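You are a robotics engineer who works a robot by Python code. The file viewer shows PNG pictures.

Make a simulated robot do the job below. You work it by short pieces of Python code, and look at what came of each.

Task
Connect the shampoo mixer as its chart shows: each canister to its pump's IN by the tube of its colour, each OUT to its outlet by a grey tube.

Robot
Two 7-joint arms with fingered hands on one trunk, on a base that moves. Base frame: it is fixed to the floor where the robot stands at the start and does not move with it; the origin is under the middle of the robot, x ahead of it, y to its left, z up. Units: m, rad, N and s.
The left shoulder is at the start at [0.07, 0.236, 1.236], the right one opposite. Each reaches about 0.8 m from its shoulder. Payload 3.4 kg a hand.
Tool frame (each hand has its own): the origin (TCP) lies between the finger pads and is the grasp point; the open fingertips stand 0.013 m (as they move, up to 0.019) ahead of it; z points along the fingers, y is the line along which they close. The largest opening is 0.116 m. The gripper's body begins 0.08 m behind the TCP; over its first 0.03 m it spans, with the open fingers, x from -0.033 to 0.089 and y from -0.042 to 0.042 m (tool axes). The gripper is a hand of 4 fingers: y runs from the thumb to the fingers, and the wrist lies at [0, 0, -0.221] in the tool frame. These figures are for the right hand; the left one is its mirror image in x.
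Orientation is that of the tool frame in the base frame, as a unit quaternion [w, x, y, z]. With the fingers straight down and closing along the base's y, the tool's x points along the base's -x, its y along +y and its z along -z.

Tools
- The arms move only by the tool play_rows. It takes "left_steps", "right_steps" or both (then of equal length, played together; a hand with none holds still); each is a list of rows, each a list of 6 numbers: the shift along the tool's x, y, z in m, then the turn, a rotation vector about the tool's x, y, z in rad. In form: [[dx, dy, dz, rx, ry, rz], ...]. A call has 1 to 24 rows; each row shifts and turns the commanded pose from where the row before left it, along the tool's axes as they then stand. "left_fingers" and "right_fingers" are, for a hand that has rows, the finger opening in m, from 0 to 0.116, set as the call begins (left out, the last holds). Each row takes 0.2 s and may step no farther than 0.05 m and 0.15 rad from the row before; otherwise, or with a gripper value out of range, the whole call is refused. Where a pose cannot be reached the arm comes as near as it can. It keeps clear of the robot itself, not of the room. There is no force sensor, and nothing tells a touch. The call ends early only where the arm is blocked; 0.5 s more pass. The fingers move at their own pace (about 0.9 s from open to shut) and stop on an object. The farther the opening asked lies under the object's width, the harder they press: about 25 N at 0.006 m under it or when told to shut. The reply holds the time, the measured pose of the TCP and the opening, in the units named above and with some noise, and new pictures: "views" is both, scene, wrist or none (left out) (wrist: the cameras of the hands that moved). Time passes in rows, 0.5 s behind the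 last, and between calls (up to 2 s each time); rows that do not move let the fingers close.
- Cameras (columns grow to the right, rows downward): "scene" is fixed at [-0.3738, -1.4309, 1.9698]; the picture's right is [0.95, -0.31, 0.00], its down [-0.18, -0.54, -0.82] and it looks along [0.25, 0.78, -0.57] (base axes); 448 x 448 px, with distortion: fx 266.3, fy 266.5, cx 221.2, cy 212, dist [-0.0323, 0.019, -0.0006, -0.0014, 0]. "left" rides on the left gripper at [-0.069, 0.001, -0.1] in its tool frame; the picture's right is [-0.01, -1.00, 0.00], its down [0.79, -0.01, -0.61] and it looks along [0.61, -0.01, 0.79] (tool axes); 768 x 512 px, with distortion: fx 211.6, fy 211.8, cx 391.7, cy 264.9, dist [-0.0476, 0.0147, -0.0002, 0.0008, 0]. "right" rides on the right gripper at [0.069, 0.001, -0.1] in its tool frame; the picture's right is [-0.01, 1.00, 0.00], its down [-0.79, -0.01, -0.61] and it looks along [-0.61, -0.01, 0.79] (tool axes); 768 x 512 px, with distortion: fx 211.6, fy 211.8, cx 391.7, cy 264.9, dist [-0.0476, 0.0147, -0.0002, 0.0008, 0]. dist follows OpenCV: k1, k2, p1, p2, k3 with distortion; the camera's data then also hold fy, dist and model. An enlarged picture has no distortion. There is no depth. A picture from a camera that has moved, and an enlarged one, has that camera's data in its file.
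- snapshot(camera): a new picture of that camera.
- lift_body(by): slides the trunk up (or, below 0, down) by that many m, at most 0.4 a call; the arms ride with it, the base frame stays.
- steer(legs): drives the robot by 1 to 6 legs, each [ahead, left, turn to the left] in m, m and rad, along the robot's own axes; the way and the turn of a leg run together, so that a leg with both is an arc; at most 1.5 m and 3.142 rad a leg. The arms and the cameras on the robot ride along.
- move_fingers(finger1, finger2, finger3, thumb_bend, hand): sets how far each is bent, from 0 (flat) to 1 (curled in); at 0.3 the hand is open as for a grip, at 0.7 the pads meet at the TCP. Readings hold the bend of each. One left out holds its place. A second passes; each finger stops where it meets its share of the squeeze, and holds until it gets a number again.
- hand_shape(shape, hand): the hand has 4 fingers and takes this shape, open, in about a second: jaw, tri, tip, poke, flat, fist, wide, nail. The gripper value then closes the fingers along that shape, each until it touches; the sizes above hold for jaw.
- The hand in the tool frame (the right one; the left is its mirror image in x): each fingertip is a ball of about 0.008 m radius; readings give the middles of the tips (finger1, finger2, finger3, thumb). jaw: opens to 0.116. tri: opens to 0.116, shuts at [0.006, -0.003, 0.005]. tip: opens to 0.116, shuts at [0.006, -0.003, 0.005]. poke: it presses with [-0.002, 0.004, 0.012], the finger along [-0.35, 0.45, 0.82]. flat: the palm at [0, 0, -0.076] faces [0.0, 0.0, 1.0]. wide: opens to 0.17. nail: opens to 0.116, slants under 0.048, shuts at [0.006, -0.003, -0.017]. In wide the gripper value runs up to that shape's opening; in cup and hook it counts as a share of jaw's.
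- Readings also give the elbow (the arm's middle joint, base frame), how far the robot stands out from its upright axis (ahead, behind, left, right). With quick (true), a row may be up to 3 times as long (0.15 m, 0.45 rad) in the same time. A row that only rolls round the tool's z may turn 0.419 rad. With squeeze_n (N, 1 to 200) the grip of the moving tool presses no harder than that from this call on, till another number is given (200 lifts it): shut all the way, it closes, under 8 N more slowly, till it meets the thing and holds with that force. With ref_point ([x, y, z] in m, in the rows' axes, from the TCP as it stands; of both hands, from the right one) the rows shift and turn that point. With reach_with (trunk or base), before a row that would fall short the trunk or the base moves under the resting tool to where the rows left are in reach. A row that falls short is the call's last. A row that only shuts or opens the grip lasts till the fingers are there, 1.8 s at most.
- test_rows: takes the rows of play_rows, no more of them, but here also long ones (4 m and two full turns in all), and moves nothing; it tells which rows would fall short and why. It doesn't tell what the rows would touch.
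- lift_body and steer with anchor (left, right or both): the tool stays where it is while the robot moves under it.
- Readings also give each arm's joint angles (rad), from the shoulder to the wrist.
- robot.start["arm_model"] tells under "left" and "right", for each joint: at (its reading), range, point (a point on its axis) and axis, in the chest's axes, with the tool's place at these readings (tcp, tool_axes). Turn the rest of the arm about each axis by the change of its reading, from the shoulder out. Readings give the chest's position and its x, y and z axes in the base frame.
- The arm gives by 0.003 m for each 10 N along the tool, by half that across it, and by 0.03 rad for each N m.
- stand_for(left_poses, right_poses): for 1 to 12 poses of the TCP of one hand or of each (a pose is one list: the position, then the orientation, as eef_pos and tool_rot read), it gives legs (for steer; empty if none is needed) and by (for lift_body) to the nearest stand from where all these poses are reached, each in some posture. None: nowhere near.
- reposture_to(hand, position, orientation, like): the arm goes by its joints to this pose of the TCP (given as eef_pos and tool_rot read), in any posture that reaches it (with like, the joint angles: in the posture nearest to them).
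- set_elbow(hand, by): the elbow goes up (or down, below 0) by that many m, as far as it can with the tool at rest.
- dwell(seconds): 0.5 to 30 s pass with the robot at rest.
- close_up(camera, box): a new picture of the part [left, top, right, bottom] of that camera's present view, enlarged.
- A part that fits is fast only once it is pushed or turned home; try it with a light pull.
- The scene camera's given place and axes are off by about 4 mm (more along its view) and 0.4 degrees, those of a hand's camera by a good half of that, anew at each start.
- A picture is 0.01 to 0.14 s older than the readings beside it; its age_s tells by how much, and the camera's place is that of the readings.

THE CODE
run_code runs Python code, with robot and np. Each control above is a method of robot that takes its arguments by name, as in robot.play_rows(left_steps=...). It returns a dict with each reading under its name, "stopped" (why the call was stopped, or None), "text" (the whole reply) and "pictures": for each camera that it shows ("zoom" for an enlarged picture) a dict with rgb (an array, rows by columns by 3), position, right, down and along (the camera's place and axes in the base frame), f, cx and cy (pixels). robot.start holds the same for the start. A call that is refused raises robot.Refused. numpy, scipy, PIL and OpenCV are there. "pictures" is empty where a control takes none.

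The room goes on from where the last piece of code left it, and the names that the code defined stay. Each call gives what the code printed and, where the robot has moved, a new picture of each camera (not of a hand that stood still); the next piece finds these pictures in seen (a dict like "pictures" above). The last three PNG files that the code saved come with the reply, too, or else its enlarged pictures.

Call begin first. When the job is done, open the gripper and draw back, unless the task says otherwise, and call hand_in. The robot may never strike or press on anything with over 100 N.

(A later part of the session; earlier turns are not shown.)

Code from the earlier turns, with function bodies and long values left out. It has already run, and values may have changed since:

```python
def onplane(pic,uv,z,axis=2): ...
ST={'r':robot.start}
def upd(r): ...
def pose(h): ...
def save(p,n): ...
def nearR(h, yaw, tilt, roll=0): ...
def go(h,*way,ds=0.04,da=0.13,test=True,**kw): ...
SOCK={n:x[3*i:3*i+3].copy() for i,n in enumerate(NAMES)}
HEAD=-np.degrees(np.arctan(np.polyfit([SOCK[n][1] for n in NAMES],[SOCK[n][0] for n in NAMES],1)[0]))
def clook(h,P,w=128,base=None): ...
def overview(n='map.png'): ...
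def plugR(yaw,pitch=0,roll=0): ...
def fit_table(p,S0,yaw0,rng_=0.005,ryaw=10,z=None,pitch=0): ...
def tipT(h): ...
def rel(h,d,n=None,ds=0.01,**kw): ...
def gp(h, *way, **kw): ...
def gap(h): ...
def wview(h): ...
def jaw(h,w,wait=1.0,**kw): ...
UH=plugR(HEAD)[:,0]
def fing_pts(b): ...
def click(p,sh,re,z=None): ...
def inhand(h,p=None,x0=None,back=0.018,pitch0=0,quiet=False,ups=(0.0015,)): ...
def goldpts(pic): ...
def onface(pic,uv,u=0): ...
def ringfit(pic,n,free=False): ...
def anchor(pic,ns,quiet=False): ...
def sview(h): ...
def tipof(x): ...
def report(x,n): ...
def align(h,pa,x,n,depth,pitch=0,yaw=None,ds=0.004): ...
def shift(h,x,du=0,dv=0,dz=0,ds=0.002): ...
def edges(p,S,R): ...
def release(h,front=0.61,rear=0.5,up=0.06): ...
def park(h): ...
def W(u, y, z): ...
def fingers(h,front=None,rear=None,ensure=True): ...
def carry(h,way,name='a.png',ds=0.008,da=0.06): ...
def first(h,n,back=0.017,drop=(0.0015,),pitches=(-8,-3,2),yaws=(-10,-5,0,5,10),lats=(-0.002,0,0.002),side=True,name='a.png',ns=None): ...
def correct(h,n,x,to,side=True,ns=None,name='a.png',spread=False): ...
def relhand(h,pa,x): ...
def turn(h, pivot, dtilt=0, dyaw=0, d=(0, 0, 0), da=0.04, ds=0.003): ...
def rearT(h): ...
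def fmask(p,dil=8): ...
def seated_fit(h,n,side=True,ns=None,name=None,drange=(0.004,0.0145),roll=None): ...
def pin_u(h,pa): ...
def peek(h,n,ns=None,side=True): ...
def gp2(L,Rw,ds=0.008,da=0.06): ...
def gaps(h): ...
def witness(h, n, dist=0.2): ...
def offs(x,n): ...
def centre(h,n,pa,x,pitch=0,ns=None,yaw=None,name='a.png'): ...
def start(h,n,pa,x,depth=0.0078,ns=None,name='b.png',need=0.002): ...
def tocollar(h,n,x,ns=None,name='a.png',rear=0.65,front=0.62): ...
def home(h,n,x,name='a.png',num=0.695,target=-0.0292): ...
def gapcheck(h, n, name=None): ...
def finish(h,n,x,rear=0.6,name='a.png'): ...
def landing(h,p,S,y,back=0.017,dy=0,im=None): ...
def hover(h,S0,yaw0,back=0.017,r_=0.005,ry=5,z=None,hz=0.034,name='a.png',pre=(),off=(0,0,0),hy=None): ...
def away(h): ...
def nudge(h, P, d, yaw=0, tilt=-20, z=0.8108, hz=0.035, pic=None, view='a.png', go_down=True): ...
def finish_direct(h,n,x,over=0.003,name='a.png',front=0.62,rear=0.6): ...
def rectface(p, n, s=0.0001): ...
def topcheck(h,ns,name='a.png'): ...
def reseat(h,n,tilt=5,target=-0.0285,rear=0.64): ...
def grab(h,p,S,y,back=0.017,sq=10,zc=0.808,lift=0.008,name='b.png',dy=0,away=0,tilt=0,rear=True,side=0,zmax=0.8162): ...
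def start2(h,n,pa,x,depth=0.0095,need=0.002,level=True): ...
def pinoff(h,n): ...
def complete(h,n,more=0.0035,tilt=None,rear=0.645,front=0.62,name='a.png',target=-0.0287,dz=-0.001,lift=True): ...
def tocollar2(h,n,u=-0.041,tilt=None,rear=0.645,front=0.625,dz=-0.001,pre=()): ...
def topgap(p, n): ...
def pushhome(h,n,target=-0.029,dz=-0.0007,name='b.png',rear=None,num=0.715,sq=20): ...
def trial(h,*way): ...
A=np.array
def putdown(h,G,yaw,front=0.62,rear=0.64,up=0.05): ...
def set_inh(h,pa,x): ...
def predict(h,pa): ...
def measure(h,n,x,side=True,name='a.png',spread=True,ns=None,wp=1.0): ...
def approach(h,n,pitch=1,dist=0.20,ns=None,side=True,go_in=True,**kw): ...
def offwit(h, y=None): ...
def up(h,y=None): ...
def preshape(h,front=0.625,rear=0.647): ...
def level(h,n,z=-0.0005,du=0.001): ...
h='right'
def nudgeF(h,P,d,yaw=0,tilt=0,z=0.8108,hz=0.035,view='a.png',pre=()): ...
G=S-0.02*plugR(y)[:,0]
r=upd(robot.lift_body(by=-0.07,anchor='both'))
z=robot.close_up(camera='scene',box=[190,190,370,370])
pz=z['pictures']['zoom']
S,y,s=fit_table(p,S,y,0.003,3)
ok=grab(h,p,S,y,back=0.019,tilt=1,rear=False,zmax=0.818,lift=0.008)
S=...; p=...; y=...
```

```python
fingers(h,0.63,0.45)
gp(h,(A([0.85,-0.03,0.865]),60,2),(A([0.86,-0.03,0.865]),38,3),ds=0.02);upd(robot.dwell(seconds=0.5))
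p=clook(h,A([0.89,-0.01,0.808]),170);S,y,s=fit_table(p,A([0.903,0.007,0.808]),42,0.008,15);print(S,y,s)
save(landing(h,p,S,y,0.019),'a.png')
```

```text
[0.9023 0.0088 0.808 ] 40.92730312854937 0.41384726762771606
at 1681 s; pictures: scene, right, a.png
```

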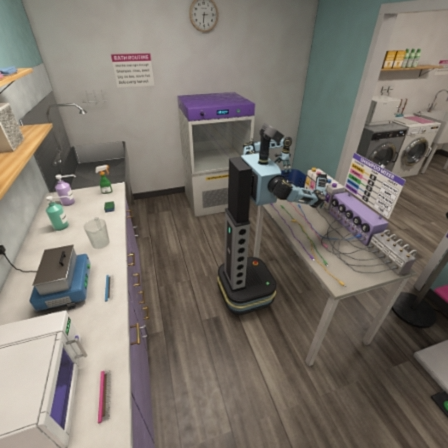

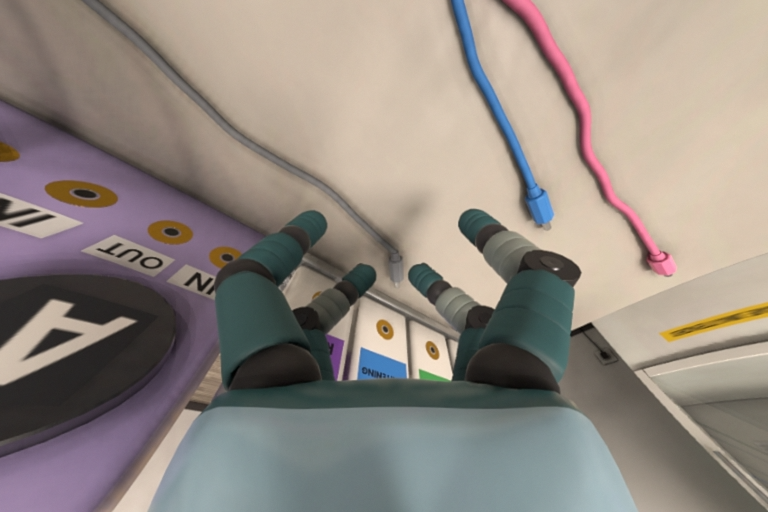

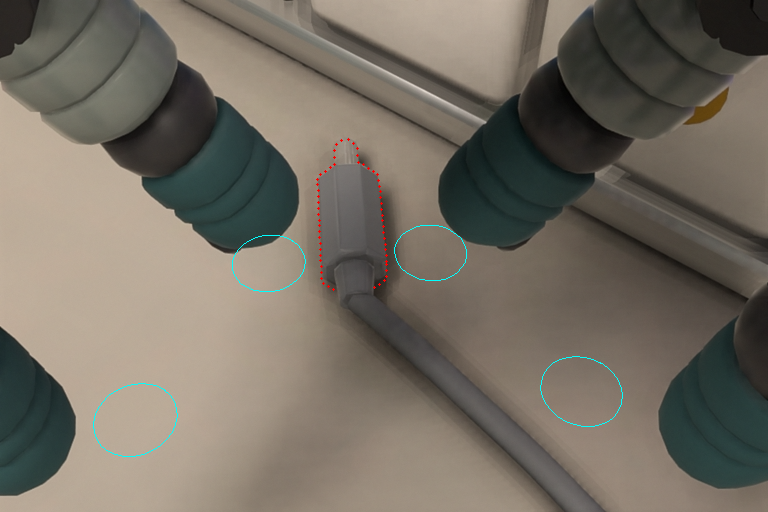

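```python
G=S-0.019*plugR(y)[:,0]
gp(h,(G+[0,0,0.034],y,2),ds=0.01);upd(robot.dwell(seconds=0.5))
p=clook(h,S-0.028*plugR(y)[:,0],170);S,y,s=fit_table(p,S,y,0.003,3);print(S,y,s)
ok=grab(h,p,S,y,back=0.018,tilt=1,rear=False,zmax=0.818,lift=0.0001,zc=0.8095);print(ok)
for k in range(3):
    if gap(h)<0.0268: break
    fingers(h,0.72,None,ensure=False);print(gaps(h))
b1=wview(h);rel(h,[0,0,0.008],ds=0.004);upd(robot.dwell(seconds=0.5));b2=wview(h);print(gaps(h))
save(np.hstack([b['rgb'][:,244:524] for b in (b1,b2)]),'b.png')
```

```text
[0.9034 0.0083 0.808 ] 40.98917468572471 0.4530019164085388
right bend [0.45, 0.65, 0.65, 0.45] tips [[0.0189, 0.044, 0.0045], [-0.0191, 0.015, 0.0065], [-0.019, -0.0139, 0.0064], [0.0181, -0.0436, 0.0047]]
tcp z 0.8146 0.8155 0.8155 gaps (np.float64(0.0289), np.float64(0.0876))
True
(np.float64(0.0287), np.float64(0.0876))
(np.float64(0.0267), np.float64(0.0876))
(np.float64(0.029), np.float64(0.0876))
at 1698 s; pictures: scene, right, b.png
```

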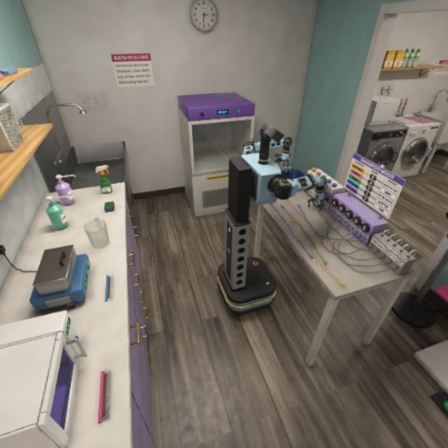

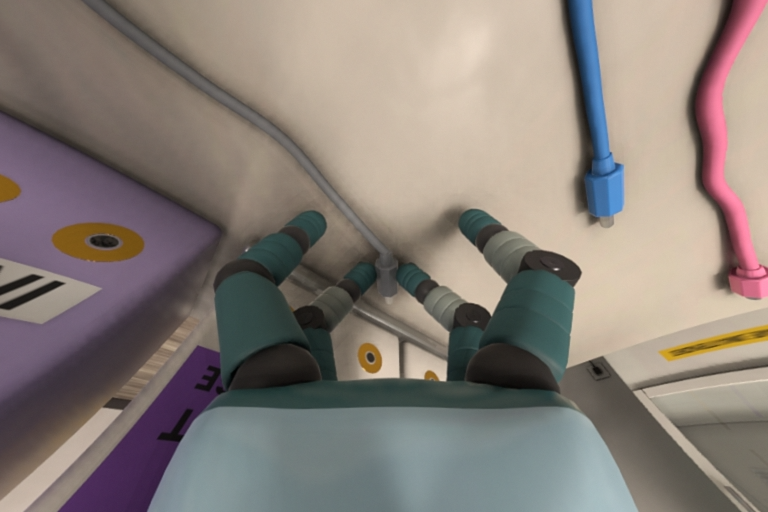

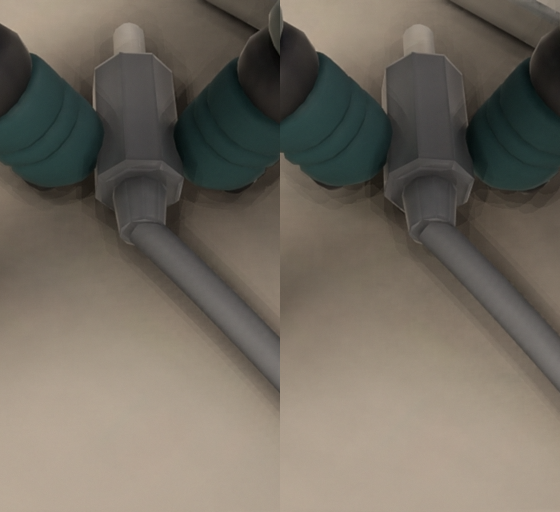

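```python
ims=[]
for w in [(A([0.865,-0.018,0.818]),60,0),(A([0.835,-0.025,0.818]),90,0)]:
    gp(h,w,ds=0.005,da=0.05);ims.append(wview(h)['rgb'][:,244:524]);print(gaps(h))
rel(h,[0,0,-0.007],ds=0.004);upd(robot.dwell(seconds=0.5))
fingers(h,0.62,0.45,ensure=False);ims.append(wview(h)['rgb'][:,244:524]);rel(h,[0,0,0.03],ds=0.012)
save(np.hstack(ims),'b.png')
preshape(h)
p,S,y=hover(h,(0.835,-0.007),92,back=0.019,r_=0.008,ry=12)
```

```text
(np.float64(0.029), np.float64(0.0876))
(np.float64(0.029), np.float64(0.0876))
pre [0.64, 0.62, 0.62, 0.64] (np.float64(0.0398), np.float64(0.034))
plug [ 0.8354 -0.0035  0.808 ] 98.0 score 0.41 shift [0.0004 0.0035 0.    ]
at 1715 s; pictures: scene, right, b.png, a.png
```

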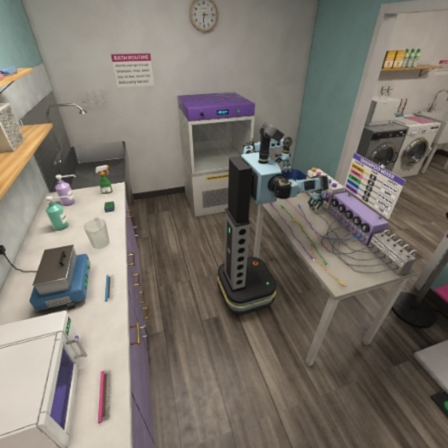

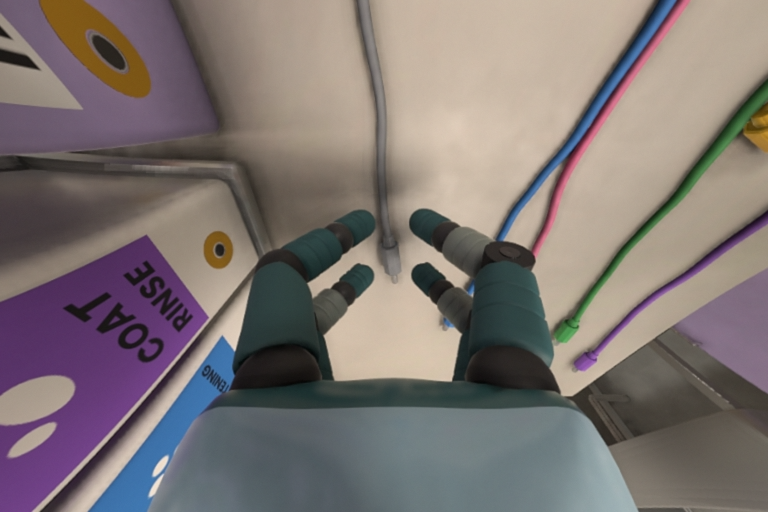

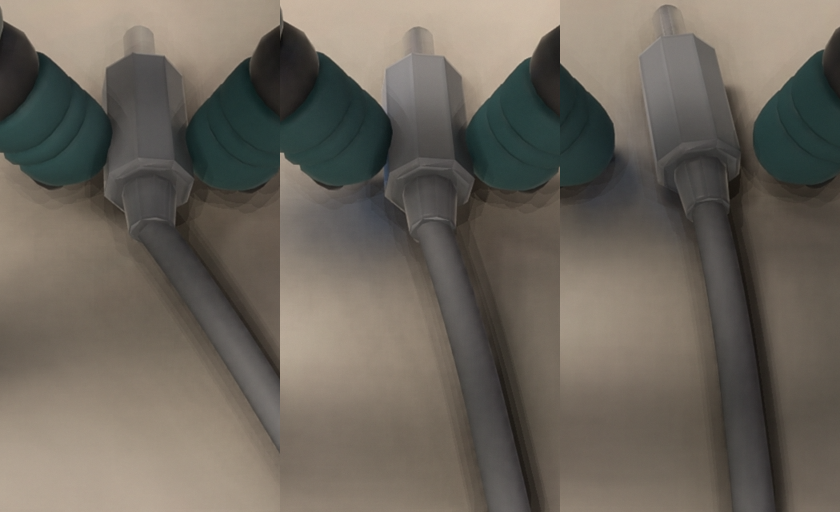

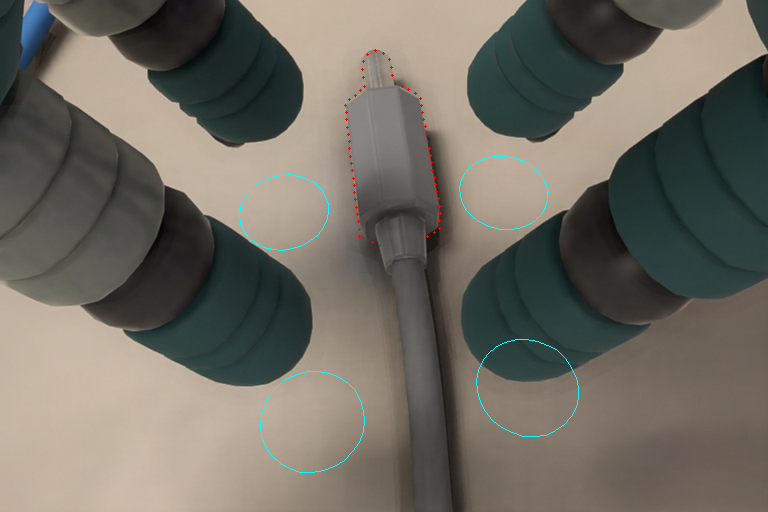

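```python
ok=grab(h,p,S,y,back=0.019,zmax=0.817);print(ok)
n='Ao';Gf=SOCK[n]-0.058*UH;Gf[2]=0.848
if ok and gaps(h)[1]>0.0145:
    ok=carry(h,[(A([0.83,-0.035,0.86]),90,0),(A([0.79,-0.08,0.91]),50,0),(A([0.79,-0.145,0.90]),12,0),(A([0.83,-0.163,0.87]),0,4),(Gf,HEAD,6)])
```

```text
right bend [0.7, 0.67, 0.67, 0.7] tips [[0.0187, 0.0071, 0.0063], [-0.0194, 0.0125, 0.0049], [-0.019, -0.0114, 0.0048], [0.0184, -0.0082, 0.0067]]
tcp z 0.8133 0.8159 0.8145 gaps (np.float64(0.0239), np.float64(0.0153))
True
gaps 0.0239 0.0153 | gaps 0.0239 0.0153 | gaps 0.0239 0.0153 | gaps 0.0239 0.0153 | gaps 0.0239 0.0153 |
at 1735 s; pictures: scene, right, b.png, a.png
```

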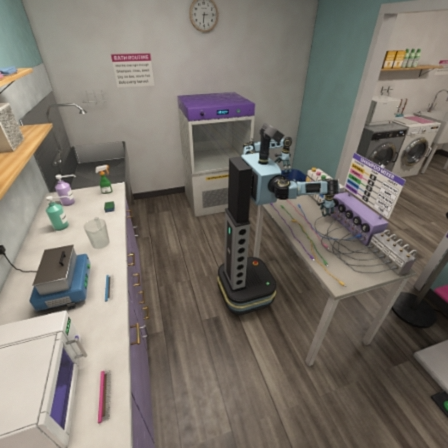

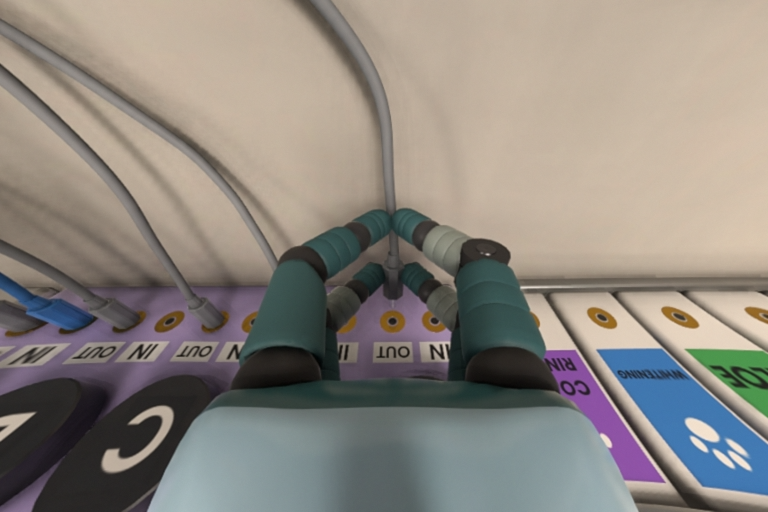

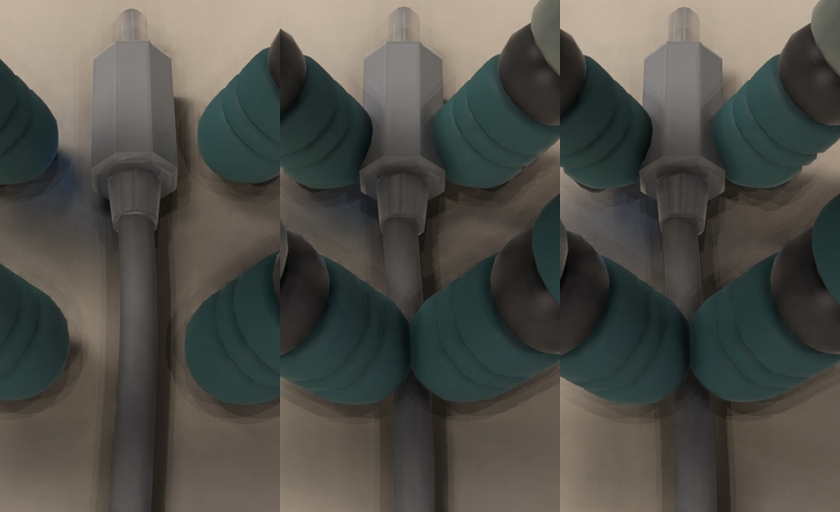

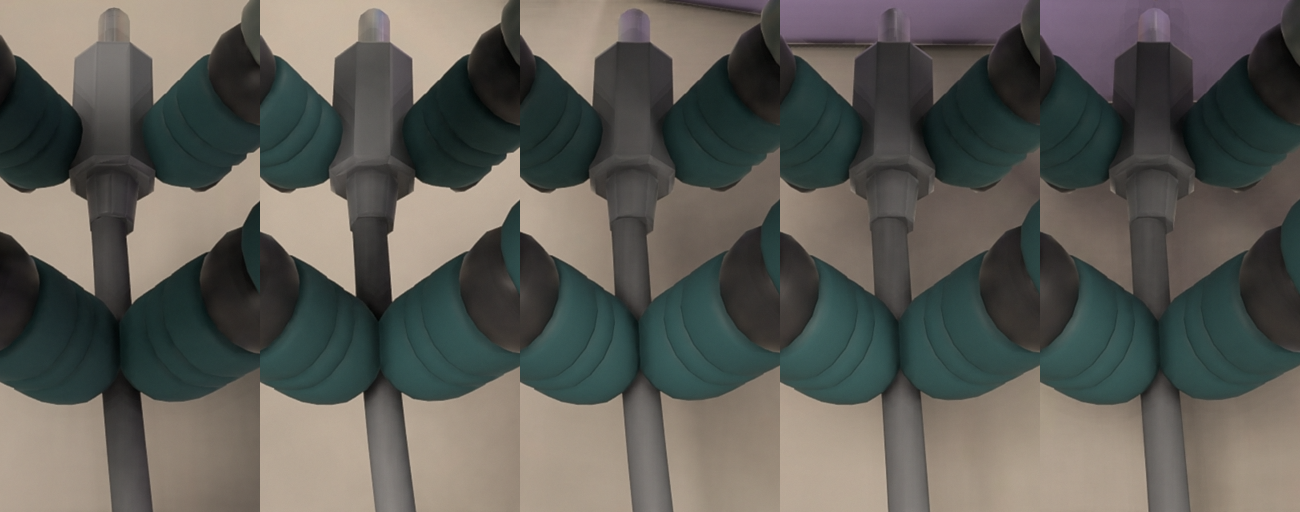

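```python
x,pa=approach(h,'Ao',pitch=7,dist=0.20,ns=['Ai','Bi'],back=0.0175)
```

```text
tip depth -25.9 left 0.0 up 2.7 mm; yaw err -1.2 pitch 5.5 roll 6
rel. hand: yaw -1.2 pitch -0.5 | pinch back 17.3 side -1.9 above axis 1.4 mm, score 0.343
clear ('pump', np.float64(0.0147))
   pred -6.5 -0.4 -0.2 | tip depth -6.2 left -0.4 up 0.8 mm; yaw err 0.5 pitch 8.1 roll 2
   pred -2.3 0.7 -0.5 | tip depth -2.2 left 0.6 up 0.5 mm; yaw err 0.4 pitch 7.7 roll 2
   pred -2.7 0.3 -1.0 | tip depth -2.2 left 0.4 up -0.2 mm; yaw err 0.4 pitch 8.0 roll 2
(np.float64(0.0239), np.float64(0.0153))
extra tilt 2.0 ('pump', np.float64(0.0027)) raise 2.3
pinch u -26.8 left -2.2 up -1.0 gap 23.9
depth by travel 4.9 (np.float64(0.0239), np.float64(0.0153))
at 1751 s; pictures: scene, right, left, a.png, b.png
```

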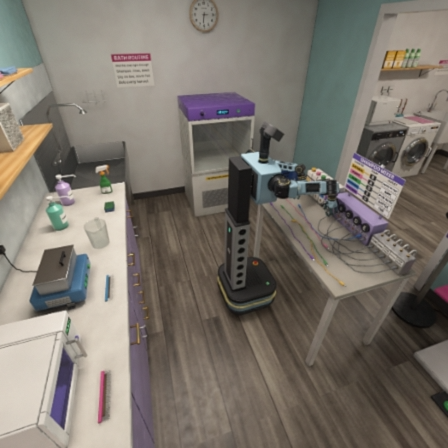

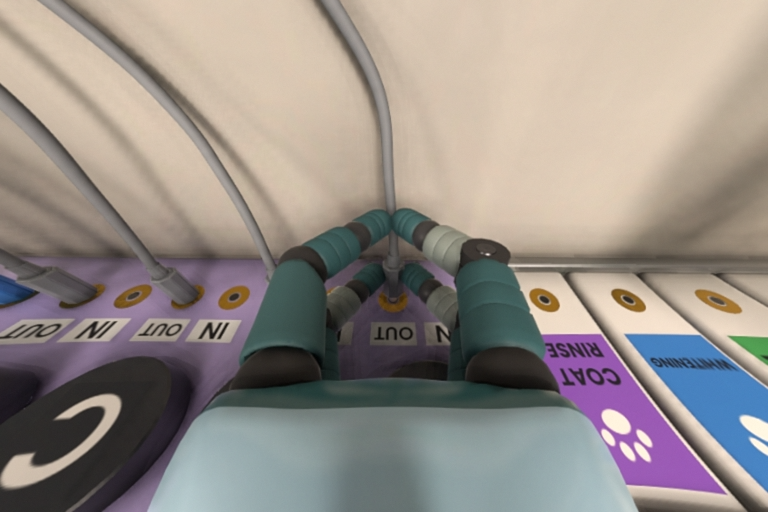

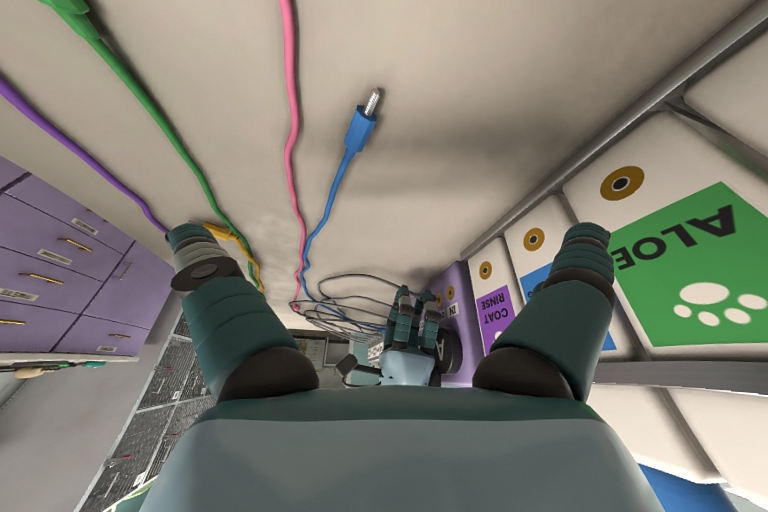

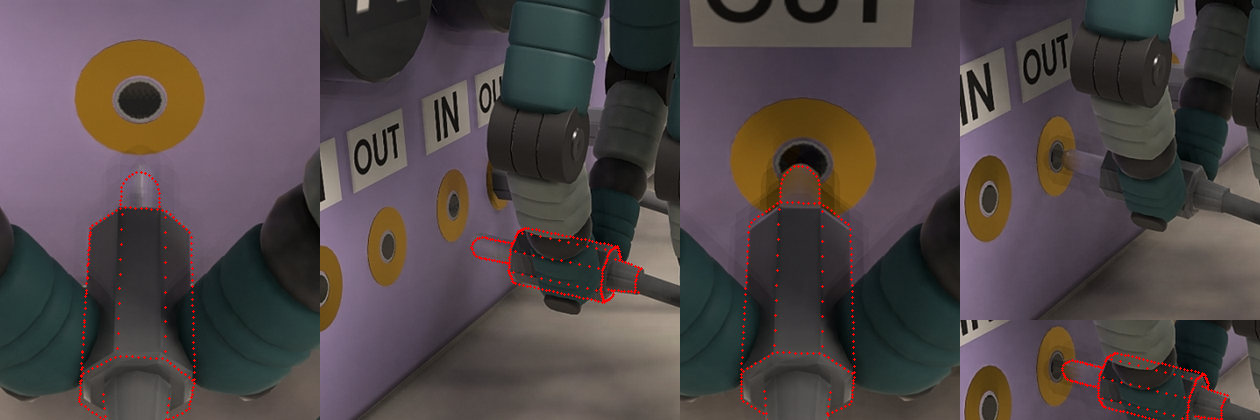

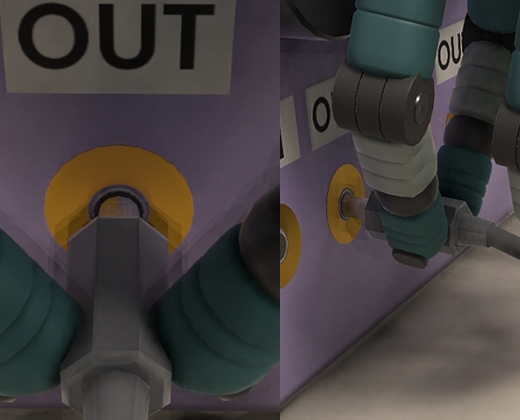

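```python
i0=level(h,'Ao',z=0.0008,du=0.0005);shift(h,x,0.0015);i1=peek(h,'Ao');save(np.hstack([i0,i1]),'b.png')
```

```text
pinch u -23.8 left -1.7 up 0.3 gap 23.9
pinch u -22.5 left -1.8 up -0.1 gap 23.9
at 1753 s; pictures: scene, right, b.png
```

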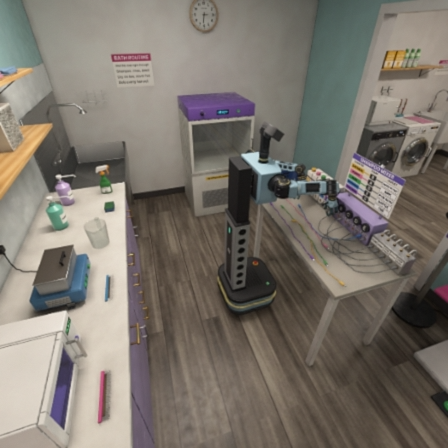

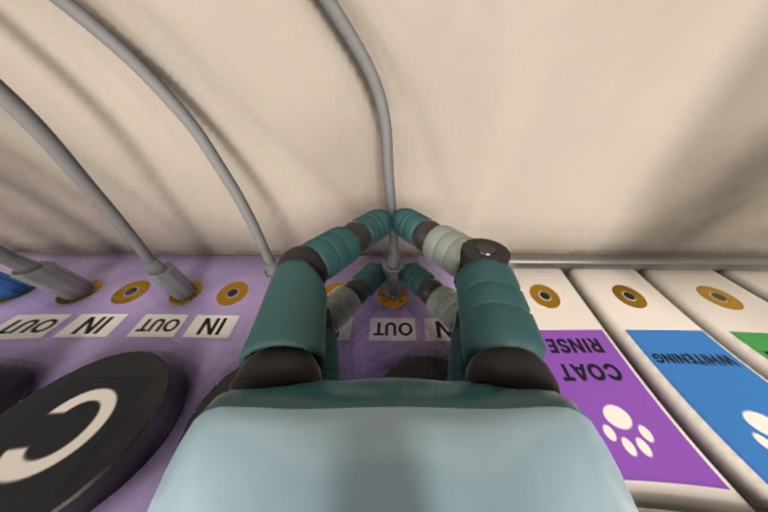

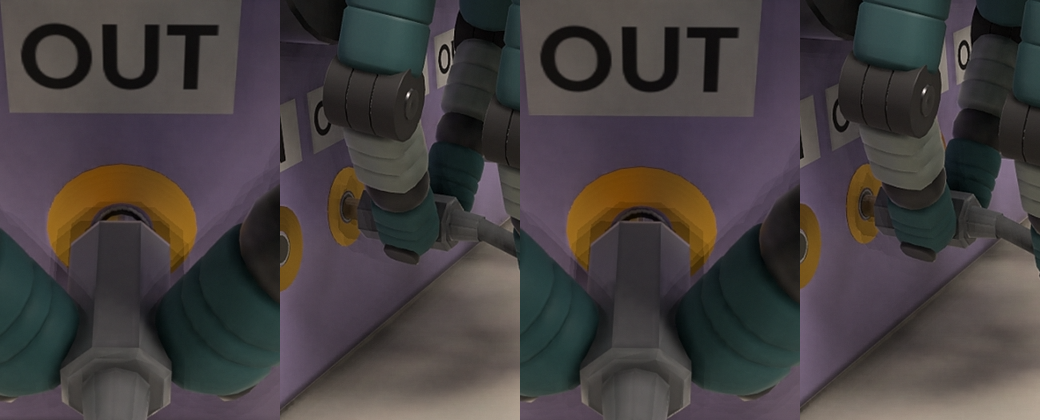

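```python
im=complete(h,'Ao',more=0.0015,front=0.625,rear=0.65)
```

```text
pinch u -22.0 left -1.8 up -0.1 gap 23.9
pinch u -40.4 left -0.1 up -1.3 gap 39.0
at 1760 s; pictures: scene, right, a.png
```

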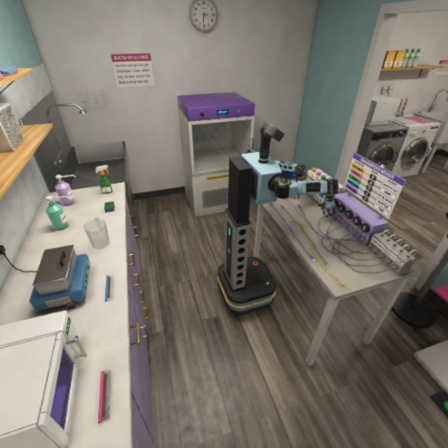

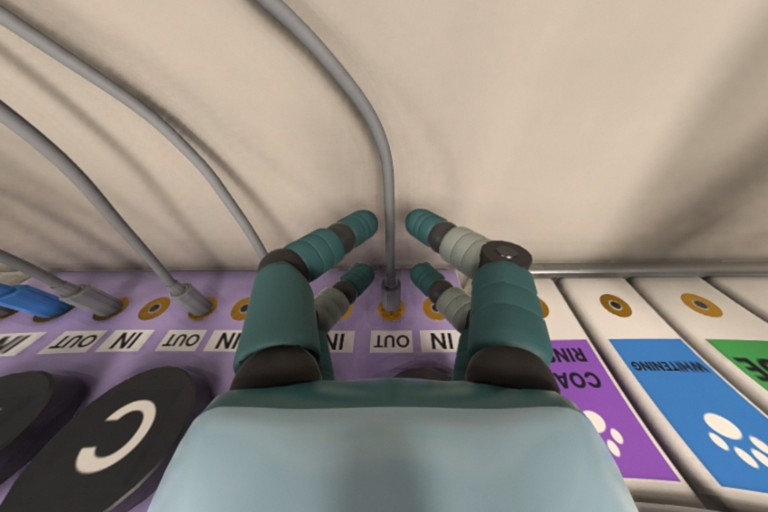

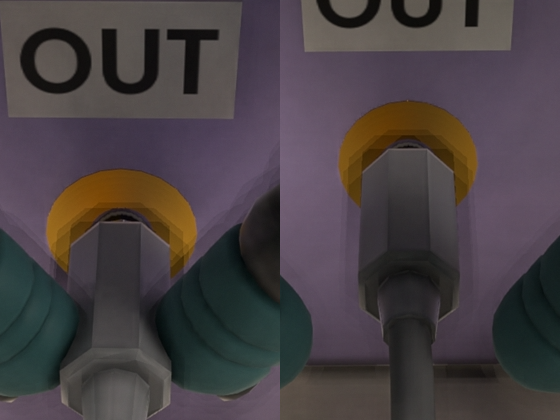

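```python
im=pushhome(h,'Ao')
def lift_wit(h,y):
    s=1 if h=='left' else -1;p_,R_=pose(h)
    go(h,(A([0.76,p_[1]+0.04*s,0.96]),nearR(h,-45*s,10)),(A([0.75,y,0.99]),nearR(h,0,-3)))
lift_wit('left',0.12)
go('right',(A([0.79,-0.18,0.95]),nearR('right',0,5)),(A([0.75,-0.40,0.99]),nearR('right',0,-3)));fingers('right',0,0)
ps=overview()
```

```text
right bend [0.65, 0.69, 0.69, 0.65] tips [[0.0184, 0.0152, 0.006], [-0.019, 0.0094, 0.0048], [-0.0193, -0.0096, 0.0049], [0.0173, -0.0161, 0.0054]]
[(-40.4, 19.0), (-38.2, 19.0), (-36.5, 19.0), (-35.1, 18.9), (-29.7, 20.2), (-30.0, 20.2), (-29.0, 19.1)]
pinch u -29.0 left 0.2 up -0.2 gap 19.1
pinch u -28.6 left 0.2 up -0.6 gap 19.1
at 1791 s; pictures: scene, right, left, b.png, map.png
```

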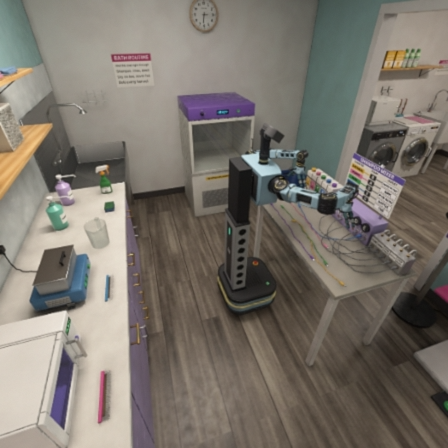

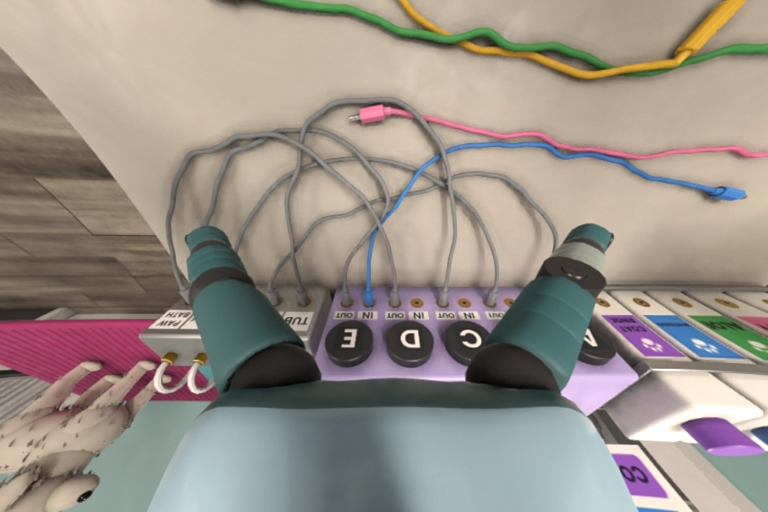

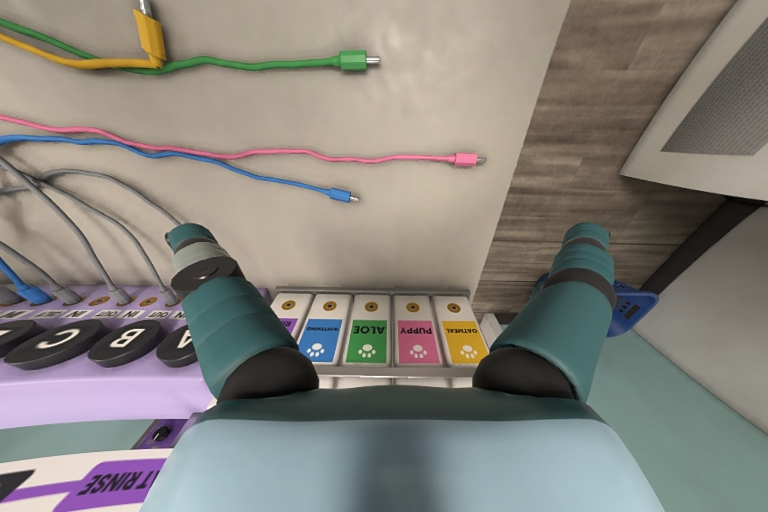

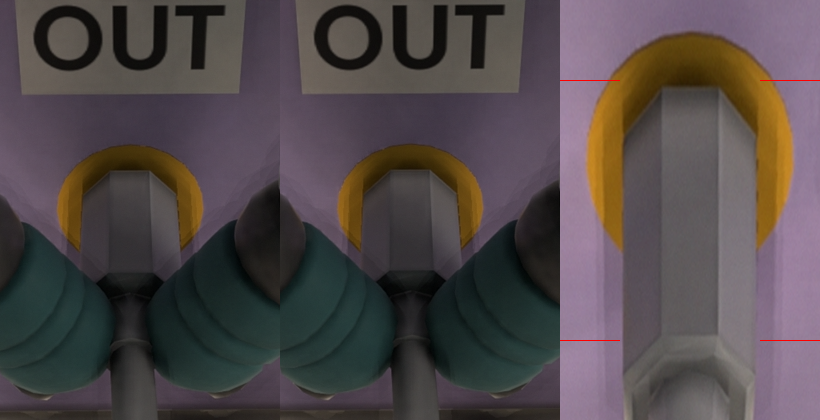

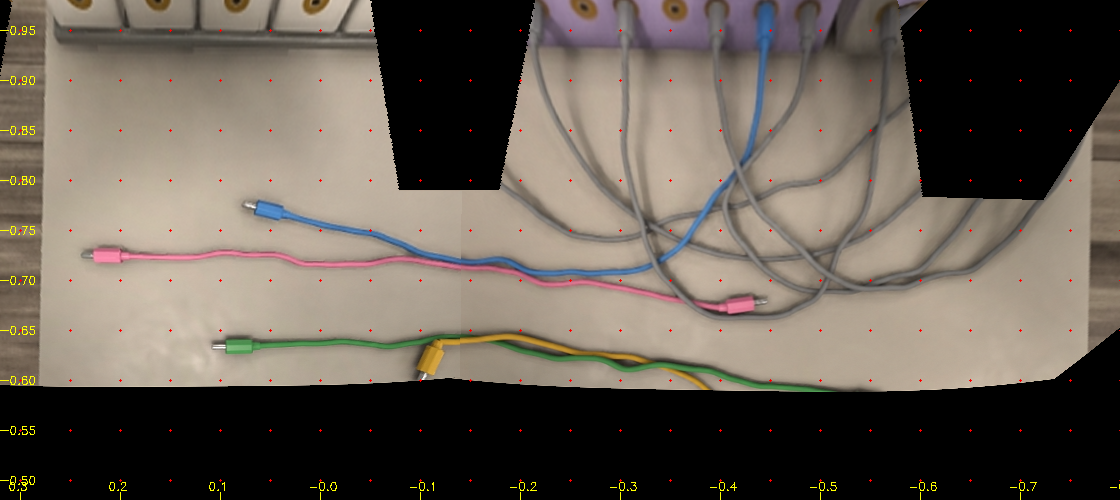

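```python
print(ST['r']['time'],pose('left')[0],pose('right')[0])
h='left'
gp(h,(A([0.77,0.06,0.93]),45,0))
preshape(h,0.62,0.645)
p,S,y=hover(h,(0.773,0.064),76,back=0.018,pre=[(A([0.77,0.05,0.88]),76,0)],r_=0.008,ry=8,name='a.png')
```

```text
1791.4 [0.7503 0.1192 0.9893] [ 0.7495 -0.4005  0.989 ]
pre [0.64, 0.62, 0.62, 0.63] (np.float64(0.0398), np.float64(0.0338))
plug [0.7738 0.0649 0.808 ] 76.1 score 0.70 shift [0.0008 0.0009 0.    ]
at 1801 s; pictures: scene, left, a.png
```

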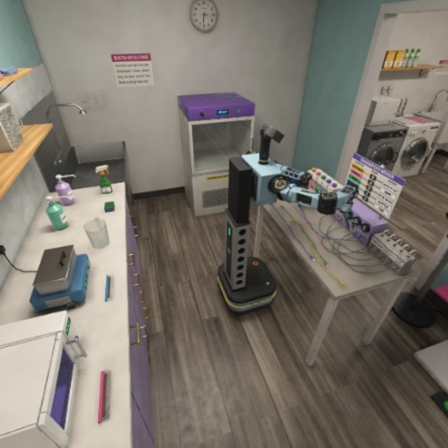

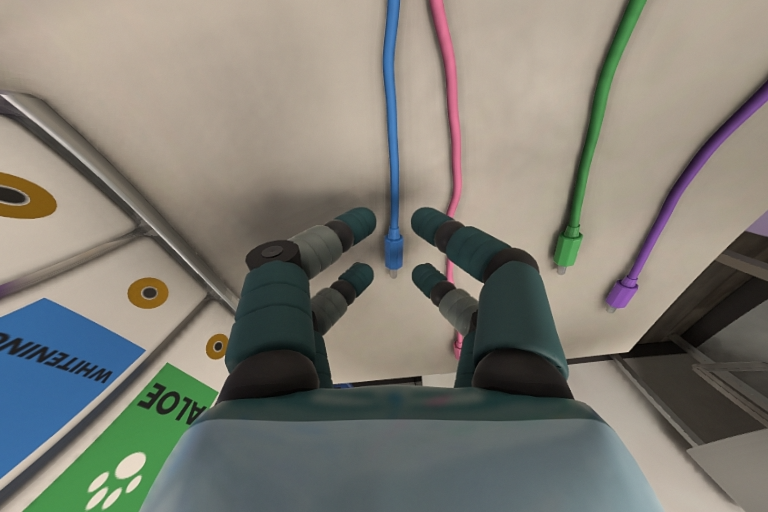

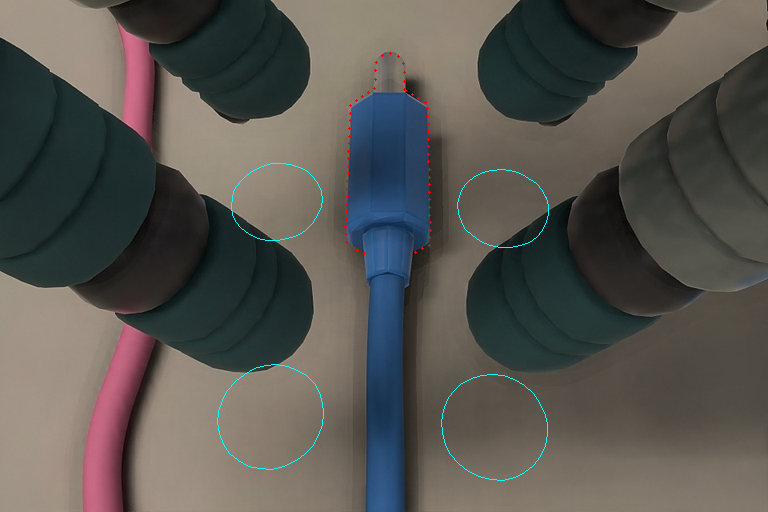

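```python
def refix(h):
    for k in range(2):
        if gaps(h)[1]>0.0145: return True
        fingers(h,None,0.655,ensure=False)
        turn(h,tipT(h),dtilt=5 if k==0 else 0,d=(0,0,-0.002))
        jaw(h,0.0,squeeze_n=10);print('refix',gaps(h))
    return gaps(h)[1]>0.0145
ok=grab(h,p,S,y,back=0.018,zmax=0.818);print(ok)
n='whit';Gf=SOCK[n]-0.058*UH;Gf[2]=0.848
if ok and refix(h):
    ok=carry(h,[(A([0.775,0.045,0.87]),72,2),(A([0.81,0.045,0.91]),45,2),(A([0.85,0.03,0.885]),15,4),(Gf,HEAD,5)])
```

```text
left bend [0.7, 0.68, 0.66, 0.7] tips [[-0.0184, 0.0087, 0.0055], [0.0182, 0.0108, 0.0047], [0.0185, -0.0121, 0.0048], [-0.0187, -0.0077, 0.006]]
tcp z 0.8139 0.8143 0.8148 gaps (np.float64(0.0229), np.float64(0.0164))
True
gaps 0.0229 0.0164 | gaps 0.0229 0.0164 | gaps 0.0229 0.0164 | gaps 0.0229 0.0164 |
at 1818 s; pictures: scene, left, b.png, a.png
```

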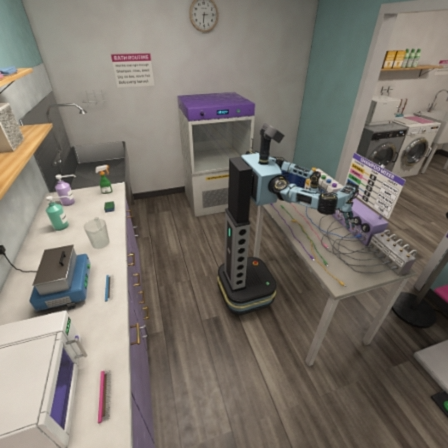

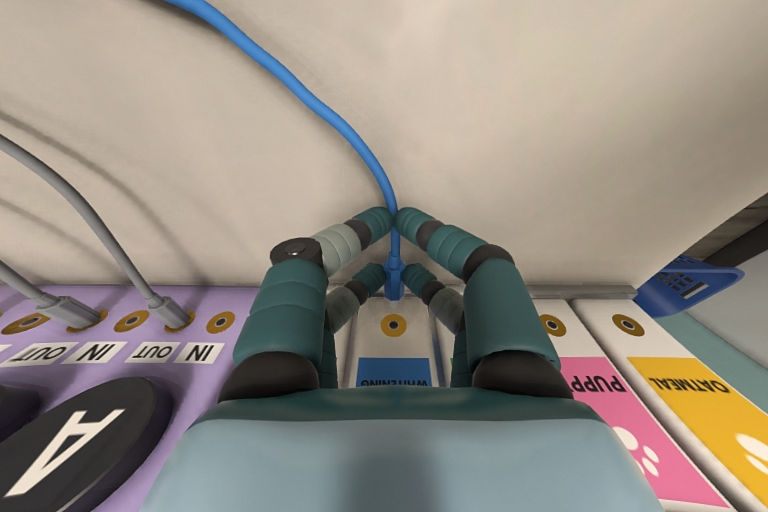

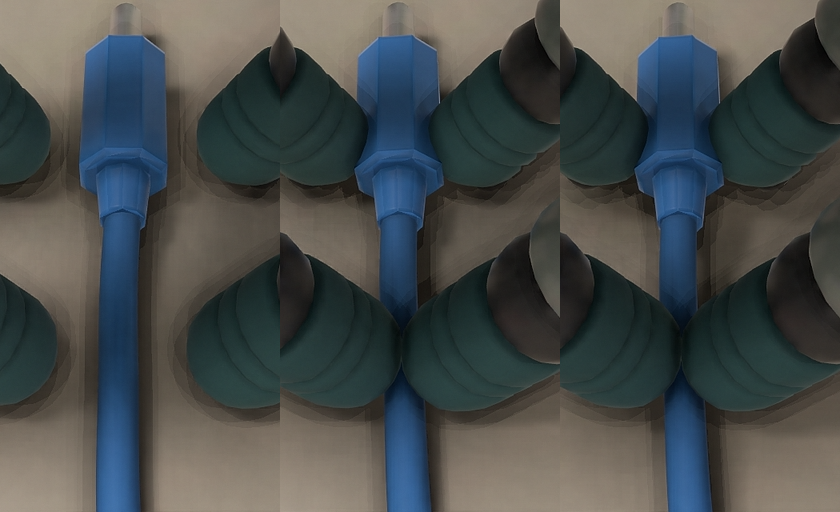

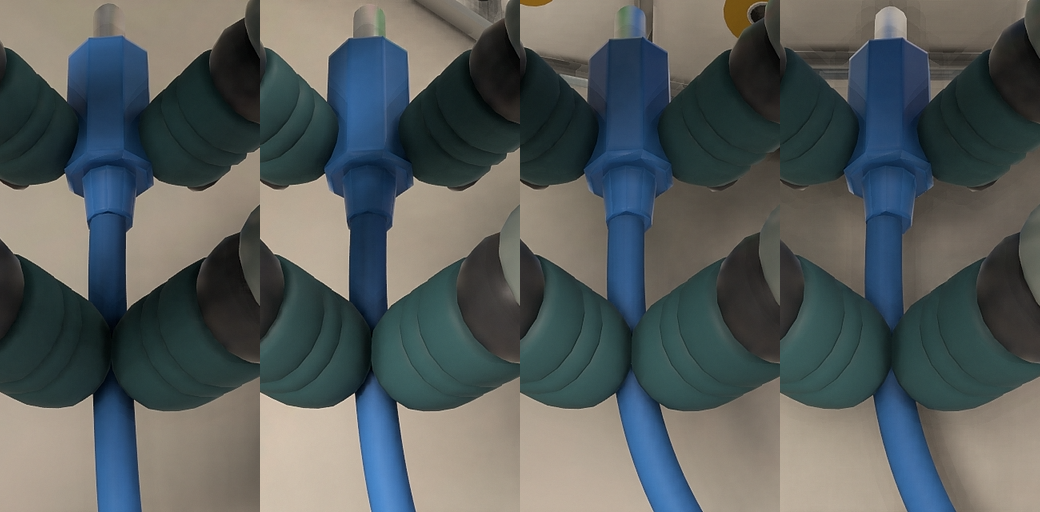

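```python
x,pa=approach(h,'whit',pitch=4,dist=0.20,ns=['coat','aloe'],back=0.018,go_in=False)
```

```text
tip depth -26.2 left 0.0 up 0.7 mm; yaw err 0.5 pitch 3.5 roll -6
rel. hand: yaw 0.4 pitch -1.5 | pinch back 18.0 side -1.1 above axis 2.0 mm, score 0.501
clear ('rail', np.float64(0.0221))
   pred -6.3 -0.3 0.8 | tip depth -5.7 left -0.4 up 0.5 mm; yaw err 0.0 pitch 4.8 roll -7
   pred -3.5 0.2 0.3 | tip depth -2.7 left 0.0 up -0.2 mm; yaw err -0.1 pitch 4.7 roll -6
(np.float64(0.0229), np.float64(0.0164))
at 1826 s; pictures: scene, right, left, a.png
```

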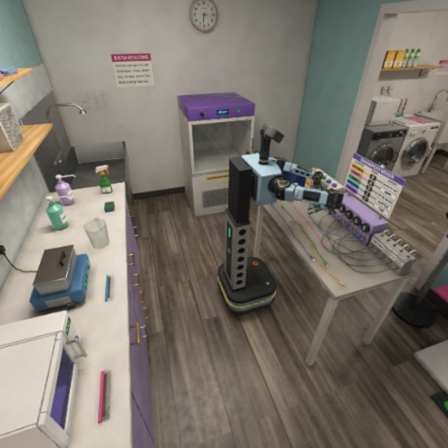

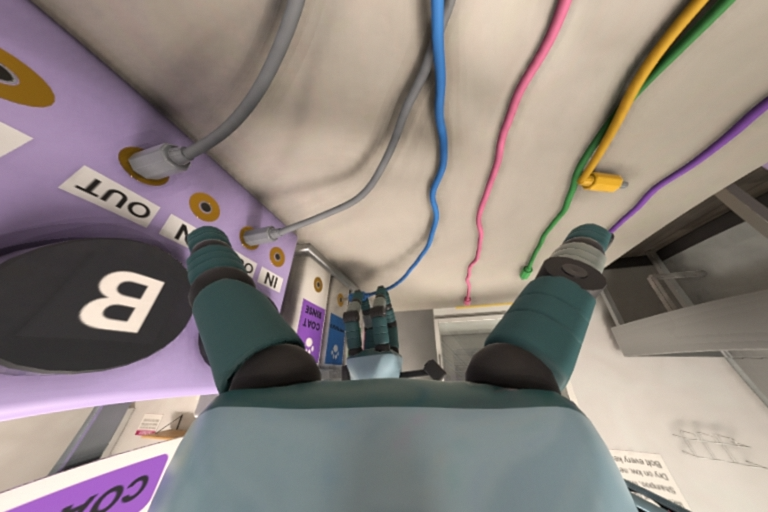

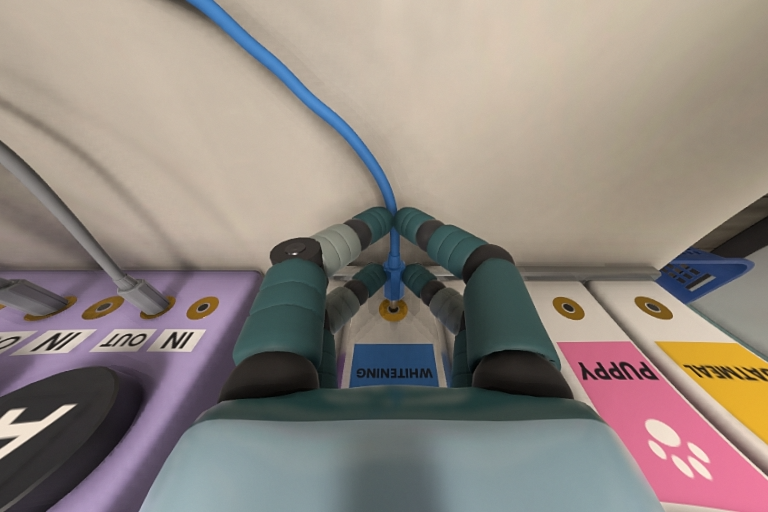

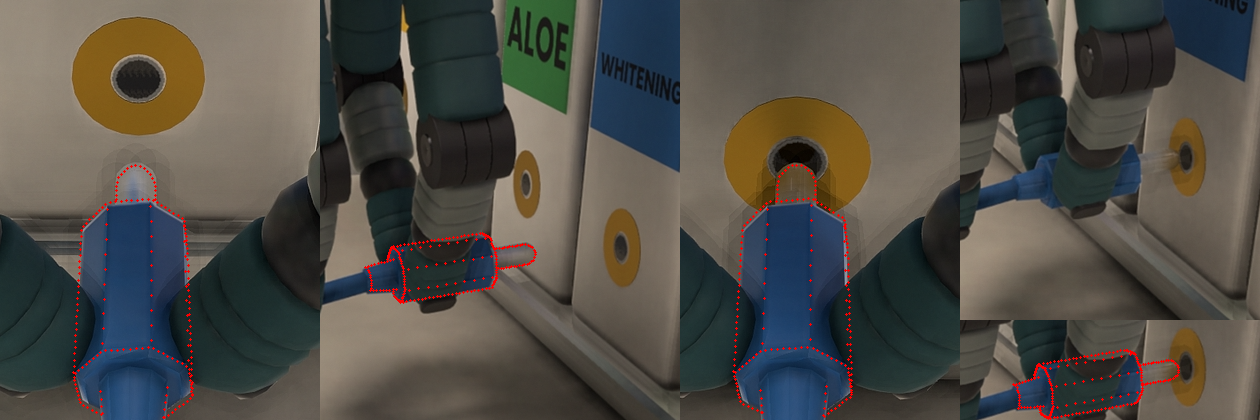

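```python
im,dep=start2(h,'whit',pa,x);save(im,'b.png')
```

```text
extra tilt 0.0 ('rail', np.float64(0.0087)) raise 1.0
pinch u -25.8 left -0.9 up 2.2 gap 22.9
depth by travel 7.1 (np.float64(0.0229), np.float64(0.0169))
at 1832 s; pictures: scene, left, b.png
```

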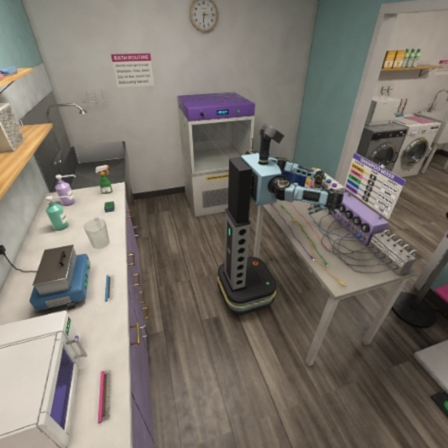

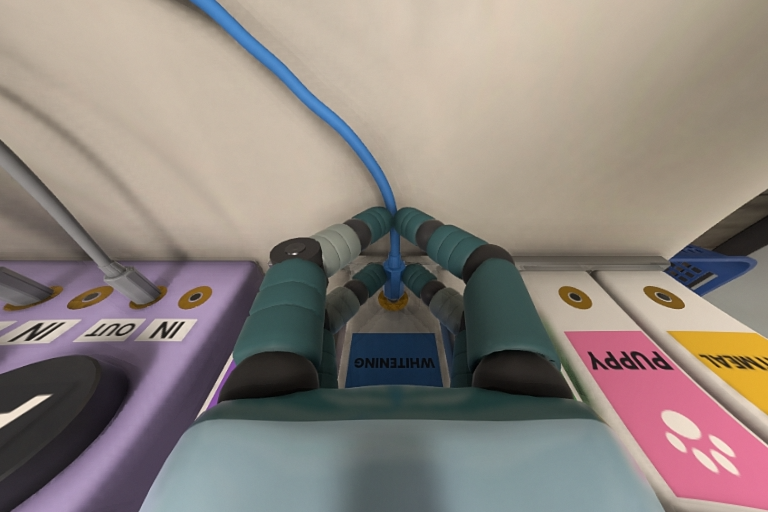

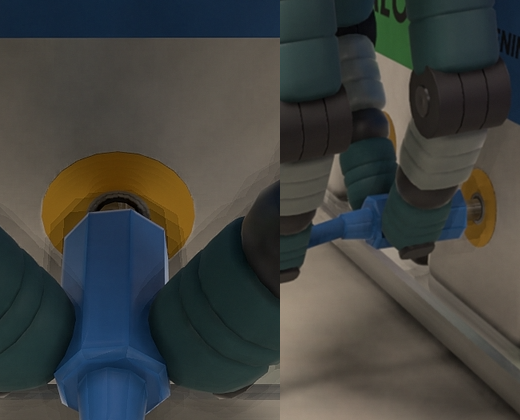

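```python
im=complete(h,'whit',more=0.0032,front=0.62,rear=0.645)
```

```text
pinch u -23.8 left -0.9 up 1.2 gap 22.9
pinch u -41.3 left -0.2 up -1.3 gap 39.1
at 1840 s; pictures: scene, left, a.png
```

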